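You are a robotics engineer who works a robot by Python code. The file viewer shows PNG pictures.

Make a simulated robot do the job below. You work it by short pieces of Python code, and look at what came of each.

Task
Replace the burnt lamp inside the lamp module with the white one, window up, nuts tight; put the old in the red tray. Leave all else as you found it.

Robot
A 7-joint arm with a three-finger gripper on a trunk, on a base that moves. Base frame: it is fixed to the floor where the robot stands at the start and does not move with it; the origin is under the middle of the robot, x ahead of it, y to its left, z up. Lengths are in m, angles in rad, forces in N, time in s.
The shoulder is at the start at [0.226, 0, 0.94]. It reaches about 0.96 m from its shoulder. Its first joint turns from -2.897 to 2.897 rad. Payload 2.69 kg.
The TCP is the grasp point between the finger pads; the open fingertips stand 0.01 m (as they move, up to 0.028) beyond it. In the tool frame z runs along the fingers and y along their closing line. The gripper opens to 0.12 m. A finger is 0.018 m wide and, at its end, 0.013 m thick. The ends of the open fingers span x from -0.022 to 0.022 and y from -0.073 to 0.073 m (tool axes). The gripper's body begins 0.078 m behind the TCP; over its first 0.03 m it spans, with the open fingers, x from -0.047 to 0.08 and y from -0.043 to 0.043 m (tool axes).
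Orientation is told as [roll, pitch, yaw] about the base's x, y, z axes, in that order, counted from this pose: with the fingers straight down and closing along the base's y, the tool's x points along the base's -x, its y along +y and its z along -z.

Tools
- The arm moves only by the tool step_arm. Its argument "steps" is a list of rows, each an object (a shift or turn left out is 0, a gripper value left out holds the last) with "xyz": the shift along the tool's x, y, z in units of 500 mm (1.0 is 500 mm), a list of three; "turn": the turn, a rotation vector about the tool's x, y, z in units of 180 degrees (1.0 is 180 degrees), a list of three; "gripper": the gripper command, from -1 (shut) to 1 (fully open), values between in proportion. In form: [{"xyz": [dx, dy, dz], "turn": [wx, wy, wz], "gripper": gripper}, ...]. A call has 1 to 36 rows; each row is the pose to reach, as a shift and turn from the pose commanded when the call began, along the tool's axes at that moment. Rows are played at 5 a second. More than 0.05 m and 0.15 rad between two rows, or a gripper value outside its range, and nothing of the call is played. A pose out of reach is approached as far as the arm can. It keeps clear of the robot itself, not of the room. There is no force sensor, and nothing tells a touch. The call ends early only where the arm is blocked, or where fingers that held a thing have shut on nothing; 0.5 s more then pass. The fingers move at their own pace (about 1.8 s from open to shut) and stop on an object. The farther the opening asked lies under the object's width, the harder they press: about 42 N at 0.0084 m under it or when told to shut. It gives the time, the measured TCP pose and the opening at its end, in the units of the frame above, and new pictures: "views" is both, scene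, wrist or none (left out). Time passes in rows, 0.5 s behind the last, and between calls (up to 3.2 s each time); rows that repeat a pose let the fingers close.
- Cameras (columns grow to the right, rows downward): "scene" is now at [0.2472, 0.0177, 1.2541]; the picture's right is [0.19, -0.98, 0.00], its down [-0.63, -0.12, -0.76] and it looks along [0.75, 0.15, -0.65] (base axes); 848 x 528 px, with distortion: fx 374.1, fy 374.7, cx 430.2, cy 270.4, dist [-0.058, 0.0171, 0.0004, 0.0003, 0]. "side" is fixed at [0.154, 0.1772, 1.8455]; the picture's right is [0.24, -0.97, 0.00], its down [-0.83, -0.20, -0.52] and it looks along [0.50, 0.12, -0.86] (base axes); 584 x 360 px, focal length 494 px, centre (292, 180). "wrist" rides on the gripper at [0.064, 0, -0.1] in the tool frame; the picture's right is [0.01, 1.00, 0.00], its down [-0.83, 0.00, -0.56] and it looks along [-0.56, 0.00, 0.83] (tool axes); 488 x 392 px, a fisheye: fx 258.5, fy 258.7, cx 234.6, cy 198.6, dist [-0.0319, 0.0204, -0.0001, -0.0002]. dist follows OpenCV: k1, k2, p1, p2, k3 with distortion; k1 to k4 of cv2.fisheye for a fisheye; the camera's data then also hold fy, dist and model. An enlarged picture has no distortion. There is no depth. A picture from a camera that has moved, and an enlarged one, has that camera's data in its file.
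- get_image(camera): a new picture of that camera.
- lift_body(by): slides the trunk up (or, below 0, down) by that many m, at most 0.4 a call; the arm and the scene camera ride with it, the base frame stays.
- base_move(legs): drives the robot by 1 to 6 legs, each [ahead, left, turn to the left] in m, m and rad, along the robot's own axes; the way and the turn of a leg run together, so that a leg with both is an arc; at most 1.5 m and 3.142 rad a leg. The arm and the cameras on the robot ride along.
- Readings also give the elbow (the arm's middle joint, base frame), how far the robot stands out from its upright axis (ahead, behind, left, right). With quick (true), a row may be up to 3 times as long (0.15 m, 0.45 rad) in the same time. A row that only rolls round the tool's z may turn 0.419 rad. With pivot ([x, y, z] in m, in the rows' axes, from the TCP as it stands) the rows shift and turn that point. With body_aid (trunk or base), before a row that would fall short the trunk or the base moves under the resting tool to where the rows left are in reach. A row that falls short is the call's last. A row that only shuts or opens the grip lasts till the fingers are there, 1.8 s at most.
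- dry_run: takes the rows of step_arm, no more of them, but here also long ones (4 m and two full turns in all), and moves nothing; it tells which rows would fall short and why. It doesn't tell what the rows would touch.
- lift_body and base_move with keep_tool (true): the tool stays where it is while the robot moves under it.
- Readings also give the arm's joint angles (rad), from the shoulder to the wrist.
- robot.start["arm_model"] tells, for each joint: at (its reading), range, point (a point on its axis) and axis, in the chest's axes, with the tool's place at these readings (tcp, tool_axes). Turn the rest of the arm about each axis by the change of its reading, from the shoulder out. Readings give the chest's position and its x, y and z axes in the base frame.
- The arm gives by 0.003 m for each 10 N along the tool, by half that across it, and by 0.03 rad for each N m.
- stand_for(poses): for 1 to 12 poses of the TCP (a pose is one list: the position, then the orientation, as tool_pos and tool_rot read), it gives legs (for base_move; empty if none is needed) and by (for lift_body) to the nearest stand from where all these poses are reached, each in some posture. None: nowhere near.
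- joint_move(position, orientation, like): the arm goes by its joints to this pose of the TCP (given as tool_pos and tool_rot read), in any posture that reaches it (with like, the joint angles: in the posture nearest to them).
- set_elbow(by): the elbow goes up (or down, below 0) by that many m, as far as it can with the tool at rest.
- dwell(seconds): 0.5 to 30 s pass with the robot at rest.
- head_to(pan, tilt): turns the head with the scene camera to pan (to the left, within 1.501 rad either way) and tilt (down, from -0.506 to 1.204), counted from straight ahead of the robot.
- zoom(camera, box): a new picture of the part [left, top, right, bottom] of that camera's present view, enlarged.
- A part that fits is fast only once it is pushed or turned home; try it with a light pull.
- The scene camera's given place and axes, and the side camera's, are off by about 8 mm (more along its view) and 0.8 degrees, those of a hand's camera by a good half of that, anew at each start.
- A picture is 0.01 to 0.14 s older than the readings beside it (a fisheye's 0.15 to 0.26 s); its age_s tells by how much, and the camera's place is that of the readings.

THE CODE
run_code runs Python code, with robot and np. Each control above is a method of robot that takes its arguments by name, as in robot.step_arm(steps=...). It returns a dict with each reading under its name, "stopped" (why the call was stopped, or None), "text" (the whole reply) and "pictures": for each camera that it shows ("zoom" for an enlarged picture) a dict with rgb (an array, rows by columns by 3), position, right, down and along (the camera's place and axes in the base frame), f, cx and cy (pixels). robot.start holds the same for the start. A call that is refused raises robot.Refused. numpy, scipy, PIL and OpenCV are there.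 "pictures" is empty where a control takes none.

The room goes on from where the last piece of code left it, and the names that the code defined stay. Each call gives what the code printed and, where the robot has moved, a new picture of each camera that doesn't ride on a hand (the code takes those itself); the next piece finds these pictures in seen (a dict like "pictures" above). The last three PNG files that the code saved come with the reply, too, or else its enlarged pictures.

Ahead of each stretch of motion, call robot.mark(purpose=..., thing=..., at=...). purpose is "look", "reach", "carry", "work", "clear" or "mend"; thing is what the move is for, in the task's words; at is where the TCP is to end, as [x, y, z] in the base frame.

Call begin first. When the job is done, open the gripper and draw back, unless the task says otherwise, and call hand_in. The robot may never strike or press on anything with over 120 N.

Request:
begin()

```text
The code runs in /workdir/runs/start0.
time_s: 0.0
tool_pos: [0.3134, -0.2795, 1.0735]
tool_rot: [0.0, 0.001, -0.001]
finger_gap: 0.1199
joint angles: [0.066, 2.075, 0.789, 1.916, 0.752, 2.0, 0.761]
elbow: [0.5259, -0.0444, 1.1385]
trunk travel left (down, up): [-0.517, 0.096]
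robot x, y, heading: [0.001, -0.0022, -0.006]
stands out: [0.603, 0.306, 0.306, 0.362]
chest position: [0.1259, -0.001, 0.9391]
chest axes: [[1.0, 0.0, 0.0], [0.0, 1.0, 0.0], [0.0, 0.0, 1.0]]
head pan, tilt: [0.192, 0.702]
at 0 s; pictures: scene, side
```

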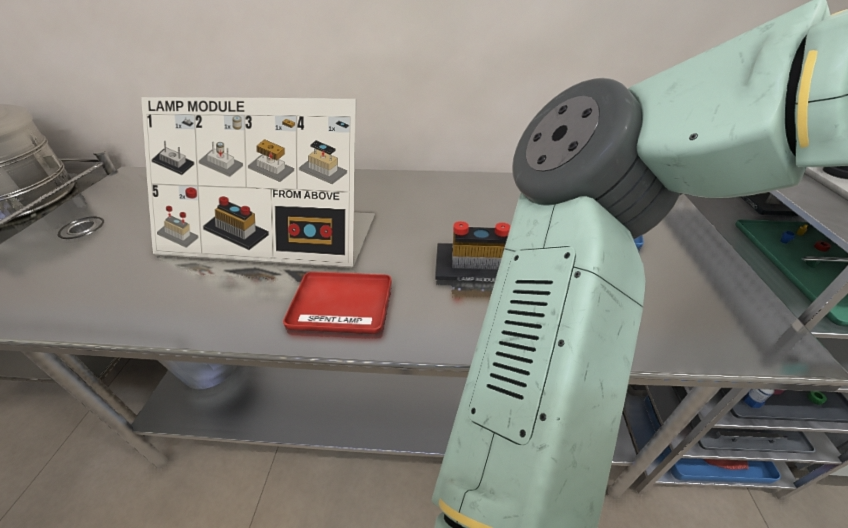

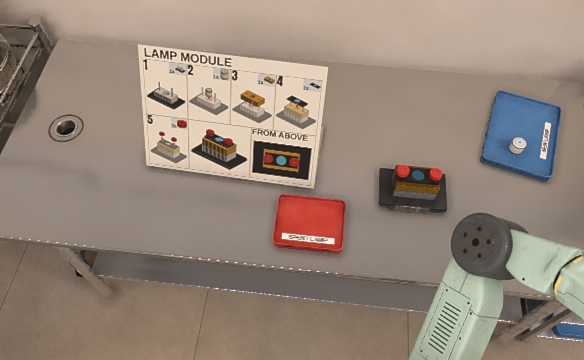

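```python
from PIL import Image
import json
def save(p,name):
    Image.fromarray(np.asarray(p['rgb']).astype(np.uint8)).save(name)
print(robot.start.keys())
print(robot.start['arm_model'])
for k,p in robot.start['pictures'].items():
    print(k,{a:b for a,b in p.items() if a!='rgb'})
z1=robot.zoom(camera='scene',box=[140,90,260,190])['pictures']['zoom']; save(z1,'a.png')
z2=robot.zoom(camera='scene',box=[240,100,360,200])['pictures']['zoom']; save(z2,'b.png')
z3=robot.zoom(camera='scene',box=[145,175,355,270])['pictures']['zoom']; save(z3,'c.png')
print({a:b for a,b in z1.items() if a!='rgb'}, z1['rgb'].shape)
```

```text
dict_keys(['stopped', 'text', 'time_s', 'tool_pos', 'tool_rot', 'finger_gap', 'joint angles', 'elbow', 'trunk travel left (down, up)', 'robot x, y, heading', 'stands out', 'chest position', 'chest axes', 'head pan, tilt', 'pictures', 'arm_model'])
{'at': [0.06597, 2.07572, 0.78924, 1.91585, 0.75189, 1.99997, 0.76027], 'range': [[-2.86234, 2.86234], [-1.15192, 2.16421], [-2.56563, 2.56563], [0.03491, 2.56563], [-2.86234, 2.86234], [-2.00713, 2.00713], [-3.00197, 3.00197]], 'point': [[0.1, 0.0, 0.1], [0.1, 0.0, 0.0], [0.1943, -0.0062, 0.0523], [0.4007, -0.0449, 0.1959], [0.3491, -0.1272, 0.2673], [0.1877, -0.2804, 0.3692], [0.1877, -0.2804, 0.2992]], 'axis': [[0.0, 0.0, -1.0], [-0.0659, -0.9978, 0.0], [0.8733, -0.0576, 0.4838], [0.2963, -0.7254, -0.6212], [-0.6594, -0.6259, 0.4164], [0.6884, -0.7254, -0.0004], [-0.0005, 0.0, -1.0]], 'slides': [False, False, False, False, False, False, False], 'tcp': [0.1876, -0.2804, 0.1338], 'tool_axes': [[-1.0, 0.001, 0.0005], [0.001, 1.0, 0.0], [-0.0005, 0.0, -1.0]]}
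scene {'position': array([0.2472, 0.0177, 1.2541]), 'right': array([ 0.1907, -0.9816,  0.    ]), 'down': array([-0.6337, -0.1231, -0.7637]), 'along': array([ 0.7497,  0.1457, -0.6455]), 'f': 374.1, 'cx': 430.2, 'cy': 270.4, 'fy': 374.7, 'dist': array([-0.058 ,  0.0171,  0.0004,  0.0003,  0.    ]), 'model': 'radial', 'age_s': 0.035}
wrist {'position': array([ 0.251 , -0.2814,  1.1743]), 'right': array([-3.3e-03,  1.0e+00, -8.0e-04]), 'down': array([0.8317, 0.0032, 0.5552]), 'along': array([ 0.5552,  0.0011, -0.8317]), 'f': 258.5, 'cx': 234.6, 'cy': 198.6, 'fy': 258.7, 'dist': array([-0.0319,  0.0204, -0.0001, -0.0002]), 'model': 'fisheye', 'age_s': 0.204}
side {'position': array([0.154 , 0.1772, 1.8455]), 'right': array([ 0.2391, -0.971 ,  0.    ]), 'down': array([-0.8309, -0.2046, -0.5174]), 'along': array([ 0.5024,  0.1237, -0.8557]), 'f': 494.5, 'cx': 292.0, 'cy': 180.0, 'age_s': 0.043}
{'position': array([0.2472, 0.0177, 1.2541]), 'right': array([ 0.1907, -0.9816,  0.    ]), 'down': array([-0.6337, -0.1231, -0.7637]), 'along': array([ 0.7497,  0.1457, -0.6455]), 'f': 1856.7, 'cx': 1602.2, 'cy': 931.2, 'age_s': 0.035} (527, 848, 3)
at 0 s; pictures: a.png, b.png, c.png
```

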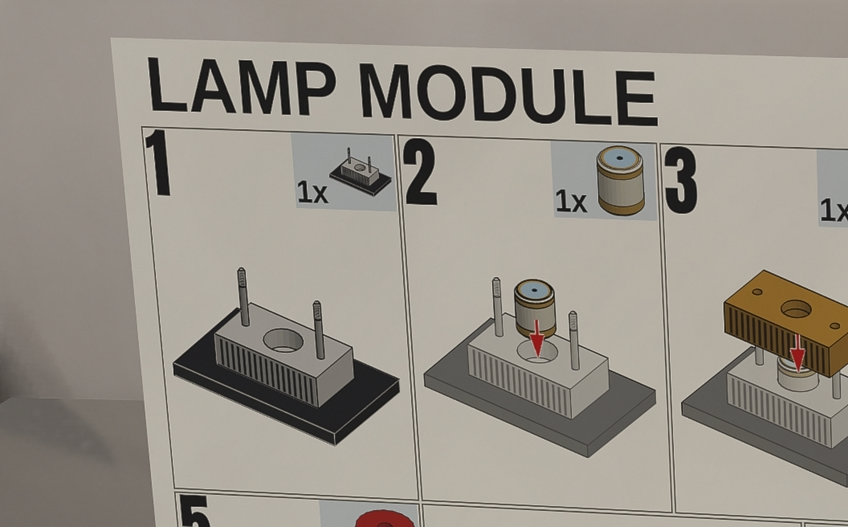

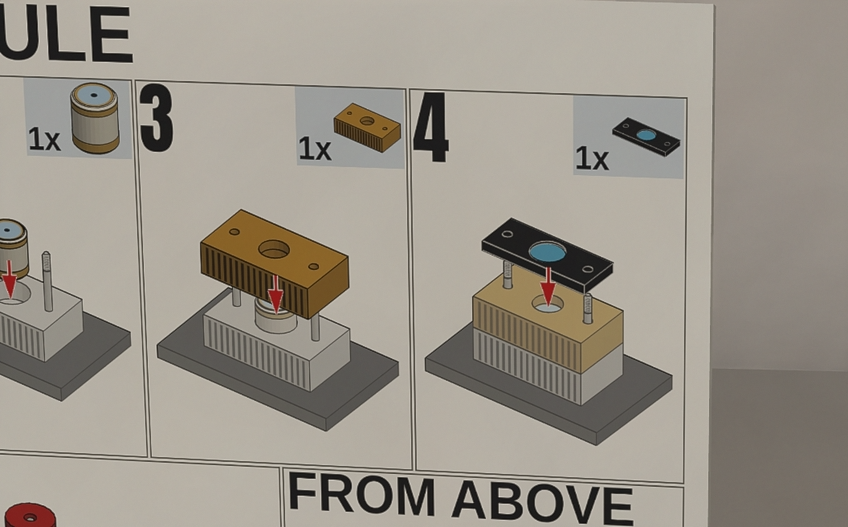

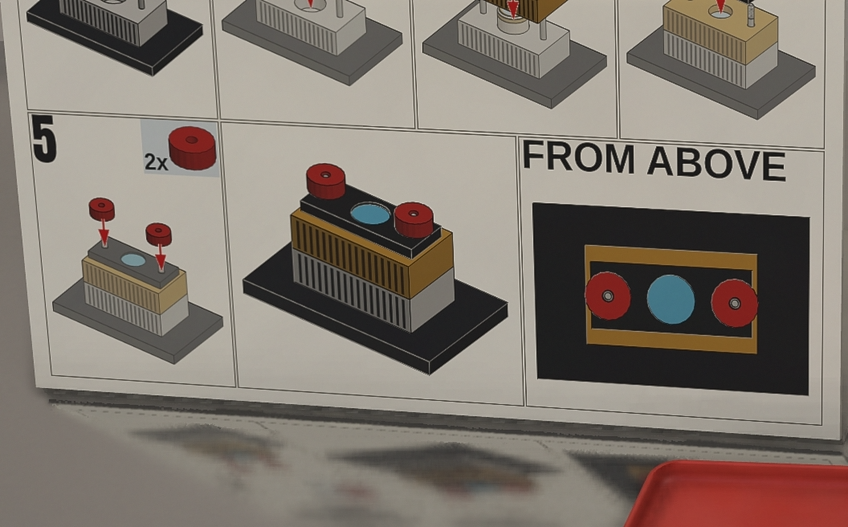

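```python
zs1=robot.zoom(camera='scene',box=[425,205,545,300])['pictures']['zoom']; save(zs1,'a.png')
zd1=robot.zoom(camera='side',box=[365,150,465,220])['pictures']['zoom']; save(zd1,'b.png')
zd2=robot.zoom(camera='side',box=[470,110,570,180])['pictures']['zoom']; save(zd2,'c.png')
for z in (zs1,zd1,zd2): print({a:b for a,b in z.items() if a!='rgb'}, z['rgb'].shape)
```

```text
{'position': array([0.2472, 0.0177, 1.2541]), 'right': array([ 0.1907, -0.9816,  0.    ]), 'down': array([-0.6337, -0.1231, -0.7637]), 'along': array([ 0.7497,  0.1457, -0.6455]), 'f': 2065.1, 'cx': 119.4, 'cy': 362.8, 'age_s': 0.035} (527, 848, 3)
{'position': array([0.154 , 0.1772, 1.8455]), 'right': array([ 0.2391, -0.971 ,  0.    ]), 'down': array([-0.8309, -0.2046, -0.5174]), 'along': array([ 0.5024,  0.1237, -0.8557]), 'f': 2543.4, 'cx': -340.6, 'cy': 154.3, 'age_s': 0.043} (360, 584, 3)
{'position': array([0.154 , 0.1772, 1.8455]), 'right': array([ 0.2391, -0.971 ,  0.    ]), 'down': array([-0.8309, -0.2046, -0.5174]), 'along': array([ 0.5024,  0.1237, -0.8557]), 'f': 2543.4, 'cx': -880.6, 'cy': 360.0, 'age_s': 0.043} (360, 584, 3)
at 0 s; pictures: a.png, b.png, c.png
```

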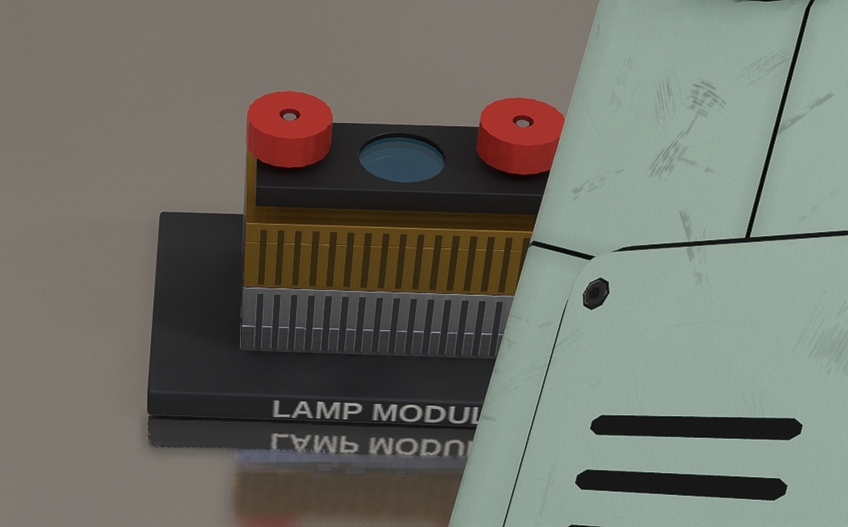

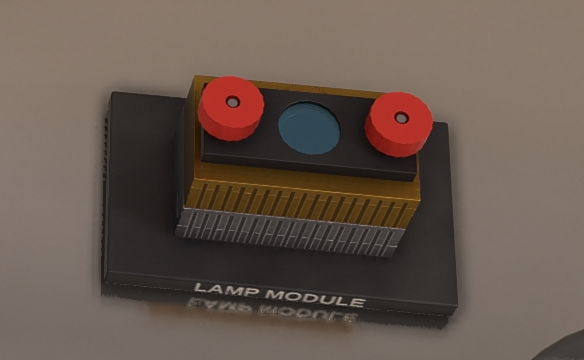

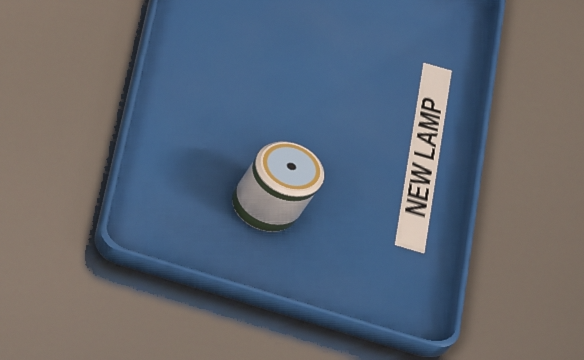

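```python
import cv2
from scipy.spatial.transform import Rotation as Rot
np.set_printoptions(precision=4,suppress=True)
def camR(p):
    return np.array([p['right'],p['down'],p['along']]).T
def ray(p,u,v):
    f=p['f']; fy=p.get('fy',f)
    K=np.array([[f,0,p['cx']],[0,fy,p['cy']],[0,0,1.]])
    m=p.get('model')
    pt=np.array([[[u,v]]],float)
    if m=='fisheye': xy=cv2.fisheye.undistortPoints(pt,K,np.array(p['dist'],float))[0,0]
    elif m=='radial': xy=cv2.undistortPoints(pt,K,np.array(p['dist'],float))[0,0]
    else: xy=[(u-p['cx'])/f,(v-p['cy'])/fy]
    d=camR(p)@np.array([xy[0],xy[1],1.]); return np.array(p['position'],float),d/np.linalg.norm(d)
def proj(p,X):
    X=np.atleast_2d(np.array(X,float))
    c=(X-p['position'])@camR(p)
    f=p['f']; fy=p.get('fy',f)
    K=np.array([[f,0,p['cx']],[0,fy,p['cy']],[0,0,1.]])
    m=p.get('model')
    if m=='fisheye': return cv2.fisheye.projectPoints(c[None],np.zeros(3),np.zeros(3),K,np.array(p['dist'],float))[0][0]
    d=np.array(p['dist'],float) if m=='radial' else np.zeros(5)
    return cv2.projectPoints(c,np.zeros(3),np.zeros(3),K,d)[0][:,0]
def tri(*rays):
    A=np.zeros((3,3));b=np.zeros(3)
    for o,d in rays:
        M=np.eye(3)-np.outer(d,d);A+=M;b+=M@o
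    X=np.linalg.solve(A,b)
    return X,[round(float(np.linalg.norm(np.cross(X-o,d))),4) for o,d in rays]
def onz(p,u,v,z):
    o,d=ray(p,u,v); return o+d*(z-o[2])/d[2]
for n,a,b in [('nutL',(289.5,114),(232.5,101)),('nutR',(523,120.5),(401.5,117.5)),('base FL top',(148,393),(106,272)),('base BL top',(160,212),(111,92)),('brass FL',(245,224),(193,179)),('silver FLb',(241,349),(176,236))]:
    print(n,tri(ray(zs1,*a),ray(zd1,*b)))
S0=robot.start['pictures']
for n,a,b in [('red FL',(285,321),(273,240)),('red FR',(383,329),(342,247)),('red BR',(390,276),(345,201)),('red BL',(305,272),(280,195)),('sheet TL',(142,97),(138,44)),('sheet TR',(356,99),(328,66))]:
    print(n,tri(ray(S0['scene'],*a),ray(S0['side'],*b)))
save(S0['wrist'],'a.png')
```

```text
nutL (array([0.8068, 0.0723, 0.8853]), [0.0018, 0.0018])
nutR (array([ 0.8145, -0.0015,  0.8873]), [0.0018, 0.0018])
base FL top (array([0.7538, 0.1086, 0.805 ]), [0.0023, 0.0023])
base BL top (array([0.8506, 0.1217, 0.808 ]), [0.0019, 0.0019])
brass FL (array([0.7777, 0.0817, 0.861 ]), [0.0019, 0.0019])
silver FLb (array([0.7776, 0.0806, 0.8093]), [0.0015, 0.0015])
red FL (array([0.6038, 0.3316, 0.7972]), [0.0021, 0.0021])
red FR (array([0.6306, 0.1731, 0.7834]), [0.0021, 0.0021])
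red BR (array([0.7395, 0.1894, 0.8039]), [0.0011, 0.0011])
red BL (array([0.7154, 0.3447, 0.8087]), [0.0006, 0.0006])
sheet TL (array([0.8755, 0.7079, 1.0609]), [0.0004, 0.0004])
sheet TR (array([0.912 , 0.2832, 1.0613]), [0.0008, 0.0008])
at 0 s; pictures: a.png
```

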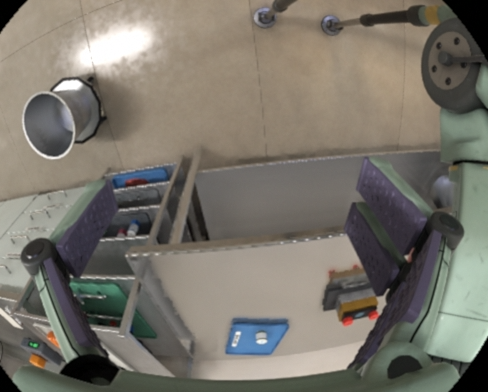

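```python
zw1=robot.zoom(camera='wrist',box=[310,260,392,330])['pictures']['zoom']; save(zw1,'a.png')
zw2=robot.zoom(camera='wrist',box=[216,300,298,366])['pictures']['zoom']; save(zw2,'b.png')
zd3=robot.zoom(camera='side',box=[260,70,584,300])['pictures']['zoom']; save(zd3,'c.png')
for z in (zw1,zw2,zd3): print({a:b for a,b in z.items() if a!='rgb'}, z['rgb'].shape)
```

```text
{'position': array([ 0.251 , -0.2814,  1.1743]), 'right': array([-0.0033,  1.    , -0.0008]), 'down': array([0.8317, 0.0032, 0.5552]), 'along': array([ 0.5552,  0.0011, -0.8317]), 'f': 1001.9, 'cx': -308.2, 'cy': -213.5, 'age_s': 0.204} (488, 488, 3)
{'position': array([ 0.251 , -0.2814,  1.1743]), 'right': array([-0.0033,  1.    , -0.0008]), 'down': array([0.8317, 0.0032, 0.5552]), 'along': array([ 0.5552,  0.0011, -0.8317]), 'f': 1272.6, 'cx': 108.3, 'cy': -521.7, 'age_s': 0.204} (488, 488, 3)
{'position': array([0.154 , 0.1772, 1.8455]), 'right': array([ 0.2391, -0.971 ,  0.    ]), 'down': array([-0.8309, -0.2046, -0.5174]), 'along': array([ 0.5024,  0.1237, -0.8557]), 'f': 774.1, 'cx': 127.0, 'cy': 172.2, 'age_s': 0.043} (360, 584, 3)
at 0 s; pictures: a.png, b.png, c.png
```

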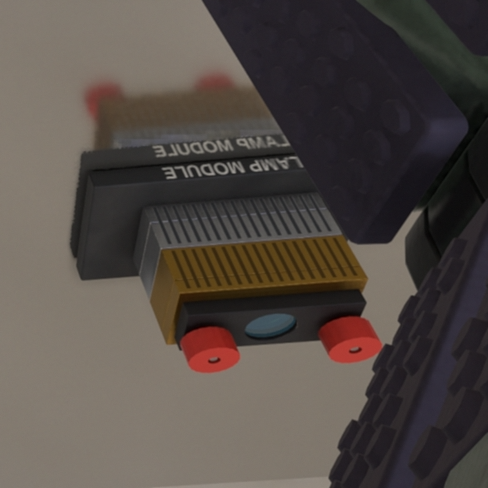

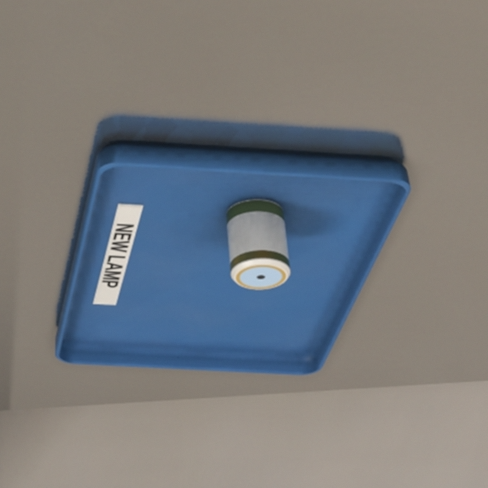

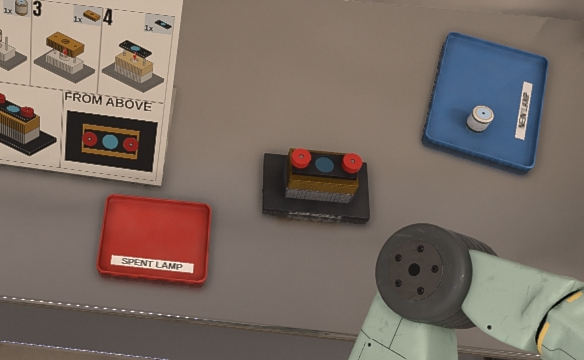

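```python
print('nutL',tri(ray(zs1,289.5,114),ray(zd1,232.5,101),ray(zw1,355,350)))
print('nutR',tri(ray(zs1,523,120.5),ray(zd1,401.5,117.5),ray(zw1,214,360)))
print('lamp',tri(ray(zd2,291.5,166.5),ray(zw2,260.5,277)))
print('baseFRtop',tri(ray(zd1,457,305),ray(zw1,93,183)))
print('baseFRbot',tri(ray(zd1,453,315),ray(zw1,90,170)))
print('baseBRtop',tri(ray(zd1,448,124),ray(zw1,81,279)))
zt=0.79
for n,uv in [('edge',(0,237)),('edge',(200,261)),('edge',(420,286)),('back',(400,68)),('back',(560,80)),('red',(273,240)),('red',(342,247)),('red',(345,201)),('red',(280,195)),('blue',(480,158)),('blue',(551,178)),('blue',(562,108)),('blue',(496,91)),('sheet',(146,164)),('sheet',(314,187))]:
    print(n,onz(S0['side'],*uv,zt+(0.012 if n in('red','blue') else 0)))
for uv in [(0,342),(200,356),(450,368),(750,378)]:
    print('edge',onz(S0['scene'],*uv,zt))
print(robot.stand_for(poses=[[0.81,0.07,0.9,0,0,0],[0.81,0.0,0.98,0,0,0],[0.95,-0.19,0.83,0,0,0],[0.67,0.26,0.83,0,0,0]]))
```

```text
nutL (array([0.798 , 0.0732, 0.8945]), [0.0041, 0.0024, 0.002])
nutR (array([0.8065, 0.0001, 0.8956]), [0.0037, 0.0022, 0.0017])
lamp (array([ 0.9795, -0.1989,  0.8478]), [0.0006, 0.0006])
baseFRtop (array([ 0.7666, -0.0465,  0.8171]), [0.0003, 0.0003])
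baseFRbot (array([ 0.7649, -0.0464,  0.8099]), [0.0006, 0.0006])
baseBRtop (array([ 0.8615, -0.0337,  0.8201]), [0.0004, 0.0004])
edge [0.4601 0.9538 0.79  ]
edge [0.5152 0.4812 0.79  ]
edge [ 0.5757 -0.0101  0.79  ]
back [1.2156 0.1171 0.79  ]
back [ 1.2783 -0.3304  0.79  ]
red [0.5998 0.3319 0.802 ]
red [0.6206 0.1747 0.802 ]
red [0.7398 0.1902 0.802 ]
red [0.7185 0.3461 0.802 ]
blue [ 0.9438 -0.119   0.802 ]
blue [ 0.9254 -0.2923  0.802 ]
blue [ 1.1622 -0.3265  0.802 ]
blue [ 1.1811 -0.1513  0.802 ]
sheet [0.7311 0.7018 0.79  ]
sheet [0.7671 0.2721 0.79  ]
edge [0.4751 0.7783 0.79  ]
edge [0.5184 0.4319 0.79  ]
edge [0.5735 0.0514 0.79  ]
edge [ 0.6354 -0.3874  0.79  ]
{'stopped': None, 'text': 'legs: [[0.225, 0.0, 0.0]]\nby: 0.0', 'legs': [[0.225, 0.0, 0.0]], 'by': 0.0, 'pictures': {}}
at 0 s; pictures: scene, side
```

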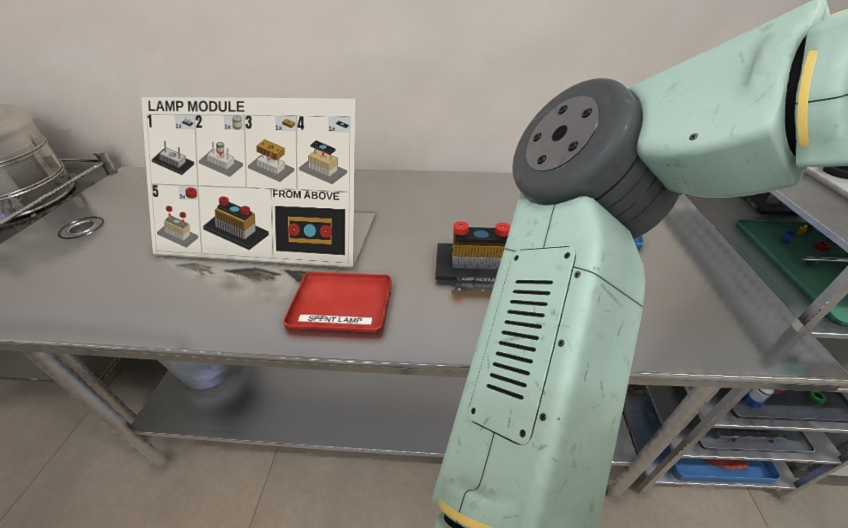

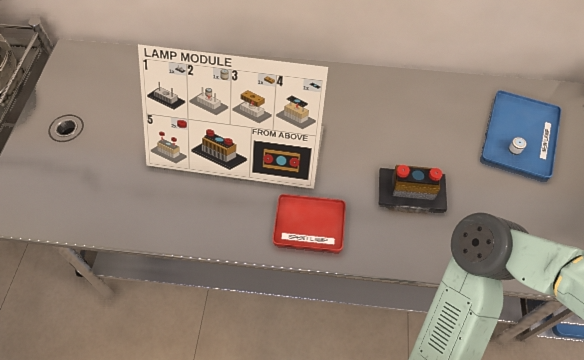

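```python
AM=robot.start['arm_model']
q0=np.array(AM['at']);QP=np.array(AM['point']);QA=np.array(AM['axis']);QR=np.array(AM['range'])
def fk(q):
    R=np.eye(3);t=np.zeros(3);pts=[]
    for i in range(7):
        pts.append(R@QP[i]+t)
        Ri=Rot.from_rotvec(QA[i]/np.linalg.norm(QA[i])*(q[i]-q0[i])).as_matrix()
        ti=QP[i]-Ri@QP[i]
        t=R@ti+t;R=R@Ri
    return R@np.array(AM['tcp'])+t,R@np.array(AM['tool_axes']).T,np.array(pts)
R0=np.diag([-1.,1,-1])
def rpy2R(r): return Rot.from_euler('xyz',r).as_matrix()@R0
def R2rpy(R): return Rot.from_matrix(R@R0.T).as_euler('xyz')
from scipy.optimize import least_squares
def ik(p,R,qi,ez=None):
    def f(q):
        a,b,pts=fk(q)
        r=[*(a-p)*10,*Rot.from_matrix(b@R.T).as_rotvec(),*(q-qi)*0.002]
        if ez is not None:r.append((pts[3,2]-ez)*0.5)
        return r
    s=least_squares(f,np.clip(qi,QR[:,0]+1e-3,QR[:,1]-1e-3),bounds=(QR[:,0],QR[:,1]))
    return s.x,np.linalg.norm(s.fun[:6]),fk(s.x)[2][3]
for bx,dz in [(0.16,0.0),(0.16,0.08),(0.2,0.08)]:
    ch=np.array([0.126+bx,0,0.939+dz]);print('---',bx,dz)
    for n,p in [('nutL',(0.8,0.073,0.91)),('up',(0.8,0.036,1.0)),('lamp',(0.98,-0.2,0.85)),('lampup',(0.98,-0.2,0.95)),('red',(0.67,0.26,0.85)),('park',(0.76,-0.15,0.84))]:
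        for ez in (0.05,0.15):
            q,e,el=ik(np.array(p)-ch,rpy2R([0,0,0]),q0,ez)
            print(n,q.round(2),round(e,4),(el+ch).round(2))
```

```text
--- 0.16 0.0
nutL [-1.11  1.66  1.08  1.93  1.29  1.99  2.24] 0.0 [0.57 0.31 0.99]
nutL [-1.24  1.97  1.28  1.93  1.09  1.68  2.37] 0.0 [0.52 0.3  1.09]
up [-1.03  1.88  1.02  1.77  1.11  2.01  2.21] 0.0063 [0.58 0.27 1.07]
up [-1.07  1.95  1.07  1.77  1.06  1.94  2.25] 0.0 [0.57 0.27 1.09]
lamp [-0.24  1.69  1.33  1.14  1.57  1.84  2.23] 0.0 [0.74 0.05 0.99]
lamp [-0.23  2.03  1.87  1.14  1.03  1.51  2.32] 0.0 [0.71 0.04 1.09]
lampup [-0.15  1.8   1.19  0.95  1.6   2.01  2.31] 0.0033 [0.73 0.02 1.03]
lampup [-0.18  2.    1.59  0.94  1.21  1.81  2.34] 0.0 [0.71 0.03 1.09]
red [-1.81  1.68  1.21  2.13  1.29  1.81  2.77] 0.0 [0.33 0.35 0.99]
red [-1.9   1.98  1.37  2.13  1.12  1.52  2.88] 0.0 [0.31 0.32 1.09]
park [-0.66  1.68  1.26  2.08  1.32  1.79  1.68] 0.0 [0.69 0.19 0.99]
park [-0.74  1.99  1.42  2.08  1.14  1.49  1.79] 0.0 [0.65 0.19 1.09]
--- 0.16 0.08
nutL [-1.2   1.68  1.3   2.03  1.34  1.76  2.27] 0.0 [0.55 0.32 1.07]
nutL [-1.26  1.99  1.48  2.03  1.15  1.47  2.37] 0.0 [0.52 0.3  1.17]
up [-1.02  1.67  1.06  1.93  1.27  2.01  2.14] 0.0004 [0.6  0.29 1.07]
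up [-1.16  1.97  1.25  1.93  1.08  1.71  2.27] 0.0 [0.55 0.29 1.17]
lamp [-0.29  1.71  1.59  1.22  1.43  1.6   2.21] 0.0 [0.74 0.07 1.07]
lamp [-0.18  2.05  2.14  1.22  0.9   1.28  2.35] 0.0 [0.71 0.03 1.17]
lampup [-0.22  1.68  1.25  1.11  1.61  1.9   2.24] 0.0 [0.74 0.05 1.07]
lampup [-0.23  2.02  1.81  1.11  1.06  1.57  2.32] 0.0 [0.71 0.04 1.17]
red [-1.85  1.7   1.44  2.2   1.39  1.6   2.79] 0.0 [0.32 0.35 1.07]
red [-1.87  2.    1.6   2.2   1.23  1.3   2.87] 0.0 [0.32 0.32 1.17]
park [-0.7   1.7   1.48  2.14  1.41  1.57  1.69] 0.0 [0.68 0.2  1.07]
park [-0.7   2.01  1.65  2.14  1.23  1.28  1.77] 0.0 [0.66 0.18 1.17]
--- 0.2 0.08
nutL [-1.28  1.68  1.27  2.16  1.31  1.76  2.22] 0.0 [0.56 0.33 1.07]
nutL [-1.36  1.99  1.42  2.16  1.14  1.46  2.33] 0.0 [0.53 0.31 1.17]
up [-1.09  1.67  1.01  2.05  1.2   2.01  2.07] 0.0002 [0.62 0.3  1.07]
up [-1.24  1.96  1.18  2.05  1.04  1.71  2.22] 0.0 [0.56 0.3  1.17]
lamp [-0.37  1.71  1.56  1.42  1.44  1.6   2.09] 0.0 [0.77 0.1  1.07]
lamp [-0.3   2.04  1.98  1.42  1.02  1.29  2.2 ] 0.0 [0.75 0.07 1.17]
lampup [-0.31  1.68  1.26  1.32  1.54  1.9   2.1 ] 0.0 [0.78 0.08 1.07]
lampup [-0.34  2.01  1.69  1.32  1.12  1.57  2.19] 0.0 [0.75 0.08 1.17]
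red [-1.97  1.7   1.42  2.29  1.38  1.6   2.82] 0.0 [0.32 0.34 1.07]
red [-2.    2.    1.56  2.29  1.23  1.3   2.9 ] 0.0 [0.32 0.31 1.17]
park [-0.72  1.7   1.46  2.26  1.4   1.57  1.59] 0.0 [0.72 0.21 1.07]
park [-0.73  2.    1.6   2.26  1.25  1.28  1.67] 0.0 [0.69 0.19 1.17]
at 0 s; pictures: none, as the robot has not moved
```

```python
robot.mark(purpose='reach',thing='lamp module',at=[0.483,-0.28,1.153])
r=robot.lift_body(by=0.08);print(r['text'])
r=robot.base_move(legs=[[0.17,0,0]]);print(r['text'])
last=r
w1=robot.get_image(camera='wrist')['pictures']['wrist'];save(w1,'a.png')
```

```text
time_s: 1.5
tool_pos: [0.3151, -0.2812, 1.1522]
tool_rot: [0.0, 0.001, 0.001]
finger_gap: 0.1199
joint angles: [0.066, 2.073, 0.791, 1.92, 0.754, 1.998, 0.759]
elbow: [0.5281, -0.0441, 1.2193]
trunk travel left (down, up): [-0.597, 0.016]
robot x, y, heading: [0.001, -0.0022, -0.006]
stands out: [0.604, 0.306, 0.306, 0.362]
chest position: [0.1267, -0.0009, 1.0205]
chest axes: [[1.0, 0.0, -0.0002], [0.0, 1.0, 0.0], [0.0002, 0.0, 1.0]]
head pan, tilt: [0.192, 0.702]
time_s: 3.3
tool_pos: [0.4847, -0.2795, 1.1535]
tool_rot: [0.0, 0.001, 0.003]
finger_gap: 0.1199
joint angles: [0.066, 2.073, 0.791, 1.918, 0.752, 1.998, 0.759]
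elbow: [0.6967, -0.0445, 1.2143]
trunk travel left (down, up): [-0.598, 0.016]
robot x, y, heading: [0.1695, 0.0023, 0.004]
stands out: [0.604, 0.306, 0.306, 0.362]
chest position: [0.2953, 0.0014, 1.0208]
chest axes: [[1.0, 0.002, -0.0003], [-0.002, 1.0, 0.0], [0.0003, 0.0, 1.0]]
head pan, tilt: [0.192, 0.702]
at 3 s; pictures: scene, side, a.png
```

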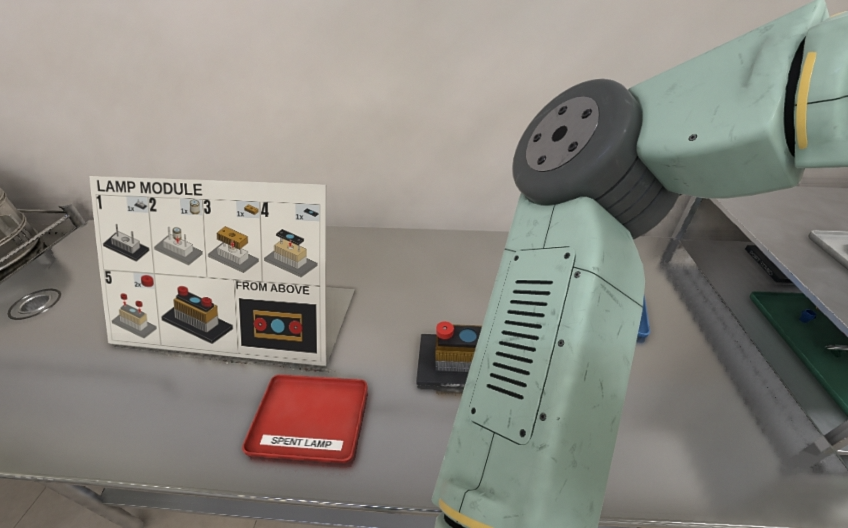

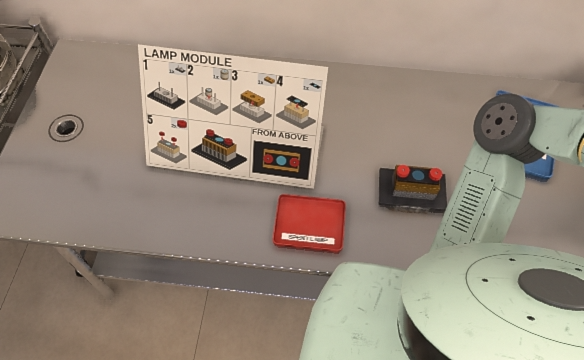

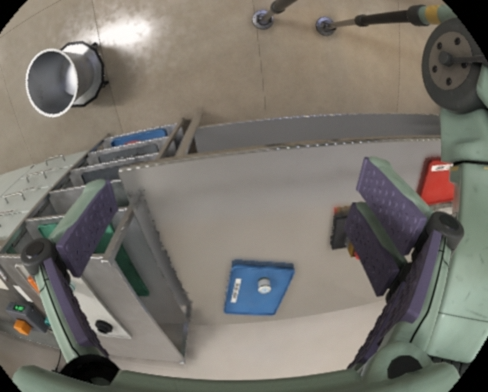

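```python
from scipy.spatial.transform import Slerp
C={'p':np.array([0.4840,-0.2795,1.1535]),'yaw':0.002,'g':0.12,'tilt':np.zeros(2)}
LOG=[]
def Rof(yaw,tilt=(0,0)): return Rot.from_rotvec([tilt[0],tilt[1],0]).as_matrix()@rpy2R([0,0,yaw])
def g2c(g): return float(np.clip(g/0.06-1,-1,1))
def rows_of(seq):
    Rc=Rof(C['yaw'],C['tilt']);rows=[]
    for s in seq:
        p,yaw,g=s[:3]; tl=s[3] if len(s)>3 else C['tilt']
        d=Rc.T@(np.array(p)-C['p'])
        if np.allclose(tl,C['tilt']): w=np.array([0,0,-(yaw-C['yaw'])])
        else: w=Rot.from_matrix(Rc.T@Rof(yaw,tl)).as_rotvec()
        rows.append({'xyz':[float(x) for x in d/0.5],'turn':[float(x) for x in w/np.pi],'gripper':g2c(g)})
    return rows
def play(seq,views=None,verbose=True):
    global last
    kw={'views':views} if views else {}
    r=robot.step_arm(steps=rows_of(seq),**kw);last=r
    s=seq[-1]
    C['p']=np.array(s[0],float);C['yaw']=s[1];C['g']=s[2]
    if len(s)>3:C['tilt']=np.array(s[3],float)
    LOG.append((C['p'].copy(),C['yaw'],C['tilt'].copy(),{k:v for k,v in r.items() if k!='pictures'}))
    if r['stopped']: print('STOPPED',r['text'])
    elif verbose: show(r)
    return r
def show(r):
    er=Rot.from_matrix(rpy2R(r['tool_rot'])@Rof(C['yaw'],C['tilt']).T).as_rotvec()
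    print('t',r['time_s'],'cmd',C['p'],round(C['yaw'],3),'err mm',((np.array(r['tool_pos'])-C['p'])*1000).round(1),'rot',er.round(3),'gap',r['finger_gap'],'q',np.round(r['joint angles'],2),'chest z',r['chest position'][2])
def path(wps,v=0.035,w=0.13,gspan=(0,1),g=None,nmin=2,blend=0.03):
    """smooth path through way points (p,yaw), corners rounded"""
    P=[np.r_[C['p'],C['yaw']]]+[np.r_[p,y] for p,y in wps]
    pts=[P[0]]
    for i in range(1,len(P)-1):
        a,b,c=P[i-1],P[i],P[i+1]
        la=np.linalg.norm((a-b)[:3]);lc=np.linalg.norm((c-b)[:3])
        A=b+(a-b)*min(0.5,blend/max(la,1e-6));B=b+(c-b)*min(0.5,blend/max(lc,1e-6))
        for t in np.linspace(0,1,12): pts.append((1-t)**2*A+2*t*(1-t)*b+t*t*B)
    pts.append(P[-1]);pts=np.array(pts)
    d=np.diff(pts,axis=0);cost=np.maximum(np.linalg.norm(d[:,:3],axis=1)/v,np.abs(d[:,3])/w)+1e-9
    s=np.r_[0,np.cumsum(cost)];T=s[-1]
    n=nmin
    while True:
        wt=np.array([min(1,(i+1)/2.5,(n-i)/2.5) for i in range(n)])
        if wt.sum()>=T:break
        n+=1
    ss=np.cumsum(wt)/wt.sum()*T
    out=[]
    g1=C['g'] if g is None else g
    for i,x in enumerate(ss):
        q=np.array([np.interp(x,s,pts[:,k]) for k in range(4)])
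        fr=(i+1)/n
        out.append((q[:3],float(q[3]),g1 if fr>=gspan[0] else C['g']))
    return out
seq=path([((0.804,0.0,1.0),-0.7)],g=0.055,v=0.04)
print(len(seq));print(robot.dry_run(steps=rows_of(seq))['text'])
robot.mark(purpose='reach',thing='right nut',at=[0.805,0.0,0.91])
r=play(seq,'wrist');print(r['text'])
w2=r['pictures']['wrist'];save(w2,'a.png')
```

```text
13
every row is in reach
t 6.4 cmd [0.804 0.    1.   ] -0.7 err mm [-1.4  1.2  0.5] rot [ 0.     0.    -0.001] gap 0.0545 q [-1.03  1.84  1.16  1.96  1.16  1.84  2.81] chest z 1.0193
time_s: 6.4
tool_pos: [0.8026, 0.0012, 1.0005]
tool_rot: [0.0, 0.0, -0.701]
finger_gap: 0.0545
joint angles: [-1.033, 1.836, 1.157, 1.957, 1.157, 1.836, 2.81]
elbow: [0.5975, 0.2765, 1.128]
joints allow a turn about the tool's z of: [0.175, -5.934]
trunk travel left (down, up): [-0.598, 0.016]
robot x, y, heading: [0.1696, 0.0006, 0.002]
stands out: [0.683, 0.306, 0.344, 0.306]
chest position: [0.2949, 0.0009, 1.0193]
chest axes: [[1.0, 0.002, 0.0], [-0.002, 1.0, 0.0], [0.0, 0.0, 1.0]]
head pan, tilt: [0.192, 0.702]
at 6 s; pictures: scene, side, a.png
```

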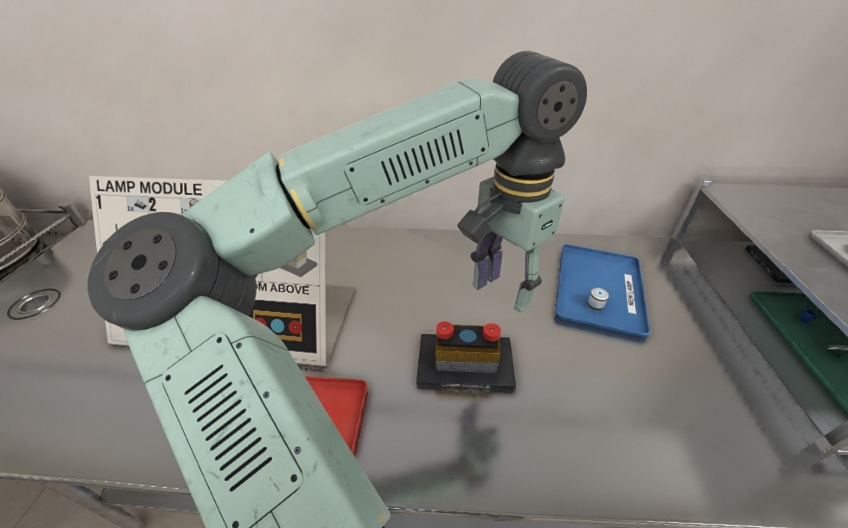

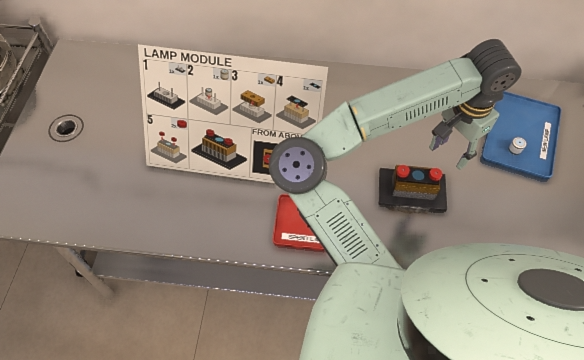

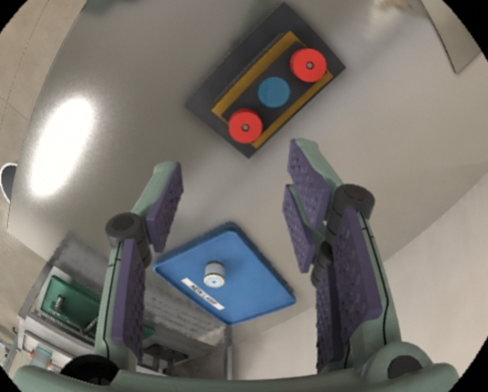

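```python
def Z(cam,box,name=None):
    p=robot.zoom(camera=cam,box=[int(b) for b in box])['pictures']['zoom']
    p['C']=(C['p'].copy(),C['yaw'],C['tilt'].copy());p['cam']=cam
    p['meas']=(np.array(last['tool_pos']),np.array(last['tool_rot']));p['gap']=last['finger_gap']
    if name: save(p,name)
    return p
A_w=Z('wrist',[200,20,350,160],'a.png')
A_s=Z('scene',[400,240,560,400],'b.png')
A_s2=Z('scene',[396,310,537,398],'c.png')
A_wl=Z('wrist',[175,240,255,320])
for z in (A_w,A_s,A_s2): print({a:b for a,b in z.items() if a!='rgb'}, z['rgb'].shape)
Rm=rpy2R(last['tool_rot']);print(Rm.T@(A_w['position']-last['tool_pos']),Rm.T@camR(A_w))
Rm=rpy2R(robot.start['tool_rot']);print(Rm.T@(zw1['position']-robot.start['tool_pos']),Rm.T@camR(zw1))
```

```text
{'position': array([0.7537, 0.0413, 1.0997]), 'right': array([0.6409, 0.7677, 0.    ]), 'down': array([ 0.6388, -0.5333,  0.5547]), 'along': array([ 0.4258, -0.3554, -0.8321]), 'f': 632.9, 'cx': 106.9, 'cy': 583.8, 'age_s': 0.198, 'C': (array([0.804, 0.   , 1.   ]), -0.7, array([0., 0.])), 'cam': 'wrist', 'meas': (array([0.8026, 0.0012, 1.0005]), array([ 0.   ,  0.   , -0.701])), 'gap': 0.0545} (488, 488, 3)
{'position': array([0.4169, 0.0184, 1.3339]), 'right': array([ 0.1927, -0.9813,  0.    ]), 'down': array([-0.6334, -0.1244, -0.7637]), 'along': array([ 0.7494,  0.1472, -0.6455]), 'f': 1219.5, 'cx': 259.3, 'cy': 99.6, 'age_s': 0.028, 'C': (array([0.804, 0.   , 1.   ]), -0.7, array([0., 0.])), 'cam': 'scene', 'meas': (array([0.8026, 0.0012, 1.0005]), array([ 0.   ,  0.   , -0.701])), 'gap': 0.0545} (527, 848, 3)
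{'position': array([0.4169, 0.0184, 1.3339]), 'right': array([ 0.1927, -0.9813,  0.    ]), 'down': array([-0.6334, -0.1244, -0.7637]), 'along': array([ 0.7494,  0.1472, -0.6455]), 'f': 2210.3, 'cx': 207.1, 'cy': -233.6, 'age_s': 0.028, 'C': (array([0.804, 0.   , 1.   ]), -0.7, array([0., 0.])), 'cam': 'scene', 'meas': (array([0.8026, 0.0012, 1.0005]), array([ 0.   ,  0.   , -0.701])), 'gap': 0.0545} (527, 848, 3)
[ 0.0632 -0.0009 -0.0992] [[ 0.0054 -0.8321 -0.5546]
 [ 1.      0.0045  0.003 ]
 [ 0.     -0.5547  0.8321]]
[ 0.0625 -0.002  -0.1007] [[ 0.0043 -0.8311 -0.556 ]
 [ 1.      0.004   0.0017]
 [ 0.0008 -0.556   0.8311]]
at 6 s; pictures: a.png, b.png, c.png
```

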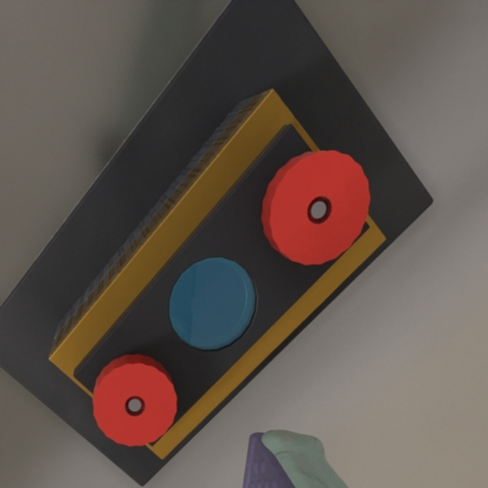

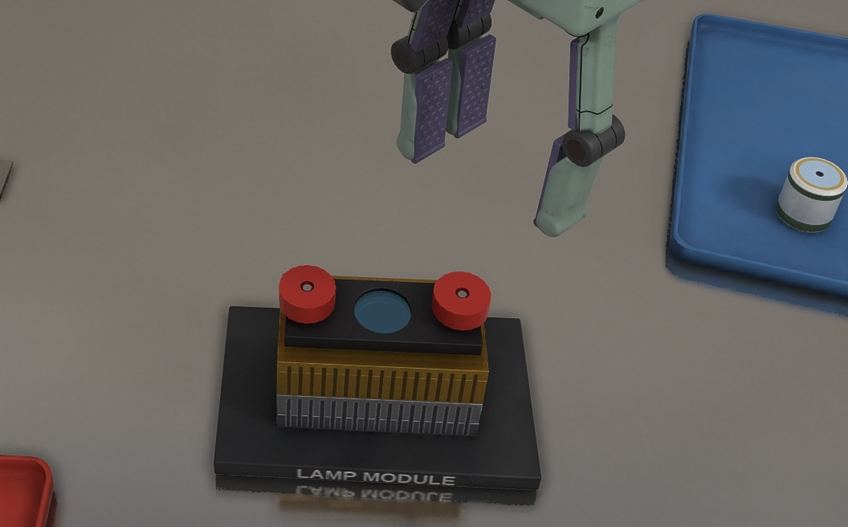

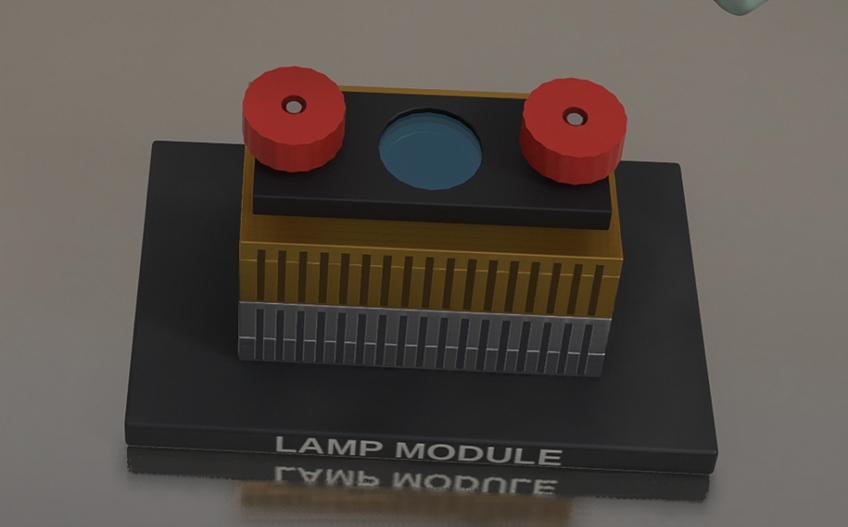

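```python
A_sf=Z('scene',[440,232,581,320],'a.png')
A_wf1=Z('wrist',[125,155,225,255],'b.png')
A_wf2=Z('wrist',[255,132,395,272],'c.png')
for z in (A_sf,A_wf1,A_wf2): print(z['f'],z['cx'],z['cy'],z['position'])
```

```text
2221.1 -57.1 230.0 [0.4169 0.0184 1.3339]
1147.4 530.5 211.8 [0.7537 0.0413 1.0997]
727.9 -57.8 231.5 [0.7537 0.0413 1.0997]
at 6 s; pictures: a.png, b.png, c.png
```

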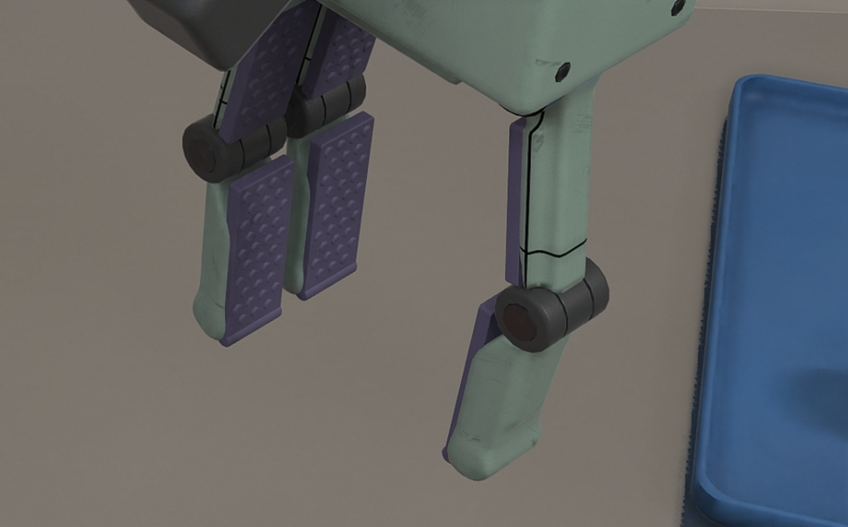

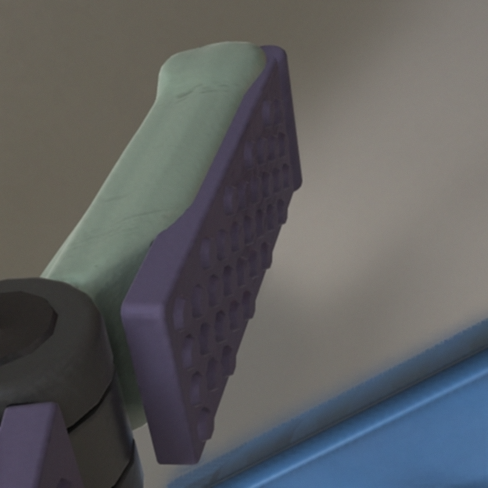

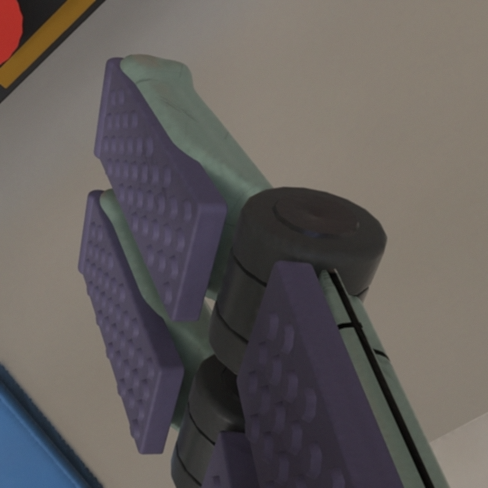

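```python
Rm=rpy2R(last['tool_rot']);Pm=A_w['position']-Rm@np.array([0.0638,-0.0005,-0.1])
for n,a,b in [('A tip near',(108,60),(225,345)),('A tip far',(95,153),(281,315)),('A top near',(198,206),(232,185)),('A top far',(172,318),(293,159)),('B tip near',(90,193),(304,299)),('B tip far',(79,269),(357,270)),('B top near',(165,367),(317,142)),('B top far',(140,452),(373,117))]:
    X,e=tri(ray(A_wf2,*a),ray(A_sf,*b));print(n,(Rm.T@(X-Pm)*1000).round(1),e)
for n,a,b in [('nutR',(134.5,406),(575.5,116)),('nutL',(319.5,209.5),(293.5,104.5)),('brassFL',(273,89),(240,241)),('brassFR',(49,359),(622,259)),('brassBL',(386,238),(250,83)),('baseBL',(434,201),(153,141)),('baseBR',(143,486),(680,164)),('plateFL',(288,124),(253,197)),('plateFR',(74,374),(611,212))]:
    X,e=tri(ray(A_w,*a),ray(A_s2,*b));print(n,X,e)
```

```text
A tip near [12.3 28.7 31.7] [0.0034, 0.0034]
A tip far [-10.2  30.6  37. ] [0.003, 0.003]
A top near [ 6.1 35.9 -9.7] [0.0023, 0.0023]
A top far [-23.3  41.5   0.9] [0.001, 0.001]
B tip near [-20.3  31.5  38.1] [0.0024, 0.0024]
B tip far [-43.3  33.   42.1] [0.0014, 0.0014]
B top near [-33.2  42.   -0.1] [0.0001, 0.0001]
B top far [-49.1  38.2  -4.6] [0.0019, 0.0019]
nutR [0.814  0.0006 0.8858] [0.0034, 0.0034]
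nutL [0.7998 0.0752 0.8933] [0.0049, 0.0049]
brassFL [0.7701 0.0837 0.8716] [0.0049, 0.0049]
brassFR [ 0.7866 -0.0158  0.8643] [0.0031, 0.0031]
brassBL [0.8246 0.0911 0.8718] [0.0052, 0.0052]
baseBL [0.84   0.1225 0.8225] [0.0051, 0.0051]
baseBR [ 0.8718 -0.0357  0.8053] [0.0036, 0.0036]
plateFL [0.779  0.0817 0.8789] [0.0045, 0.0045]
plateFR [ 0.7951 -0.0112  0.8718] [0.0035, 0.0035]
at 6 s; pictures: none, as the robot has not moved
```

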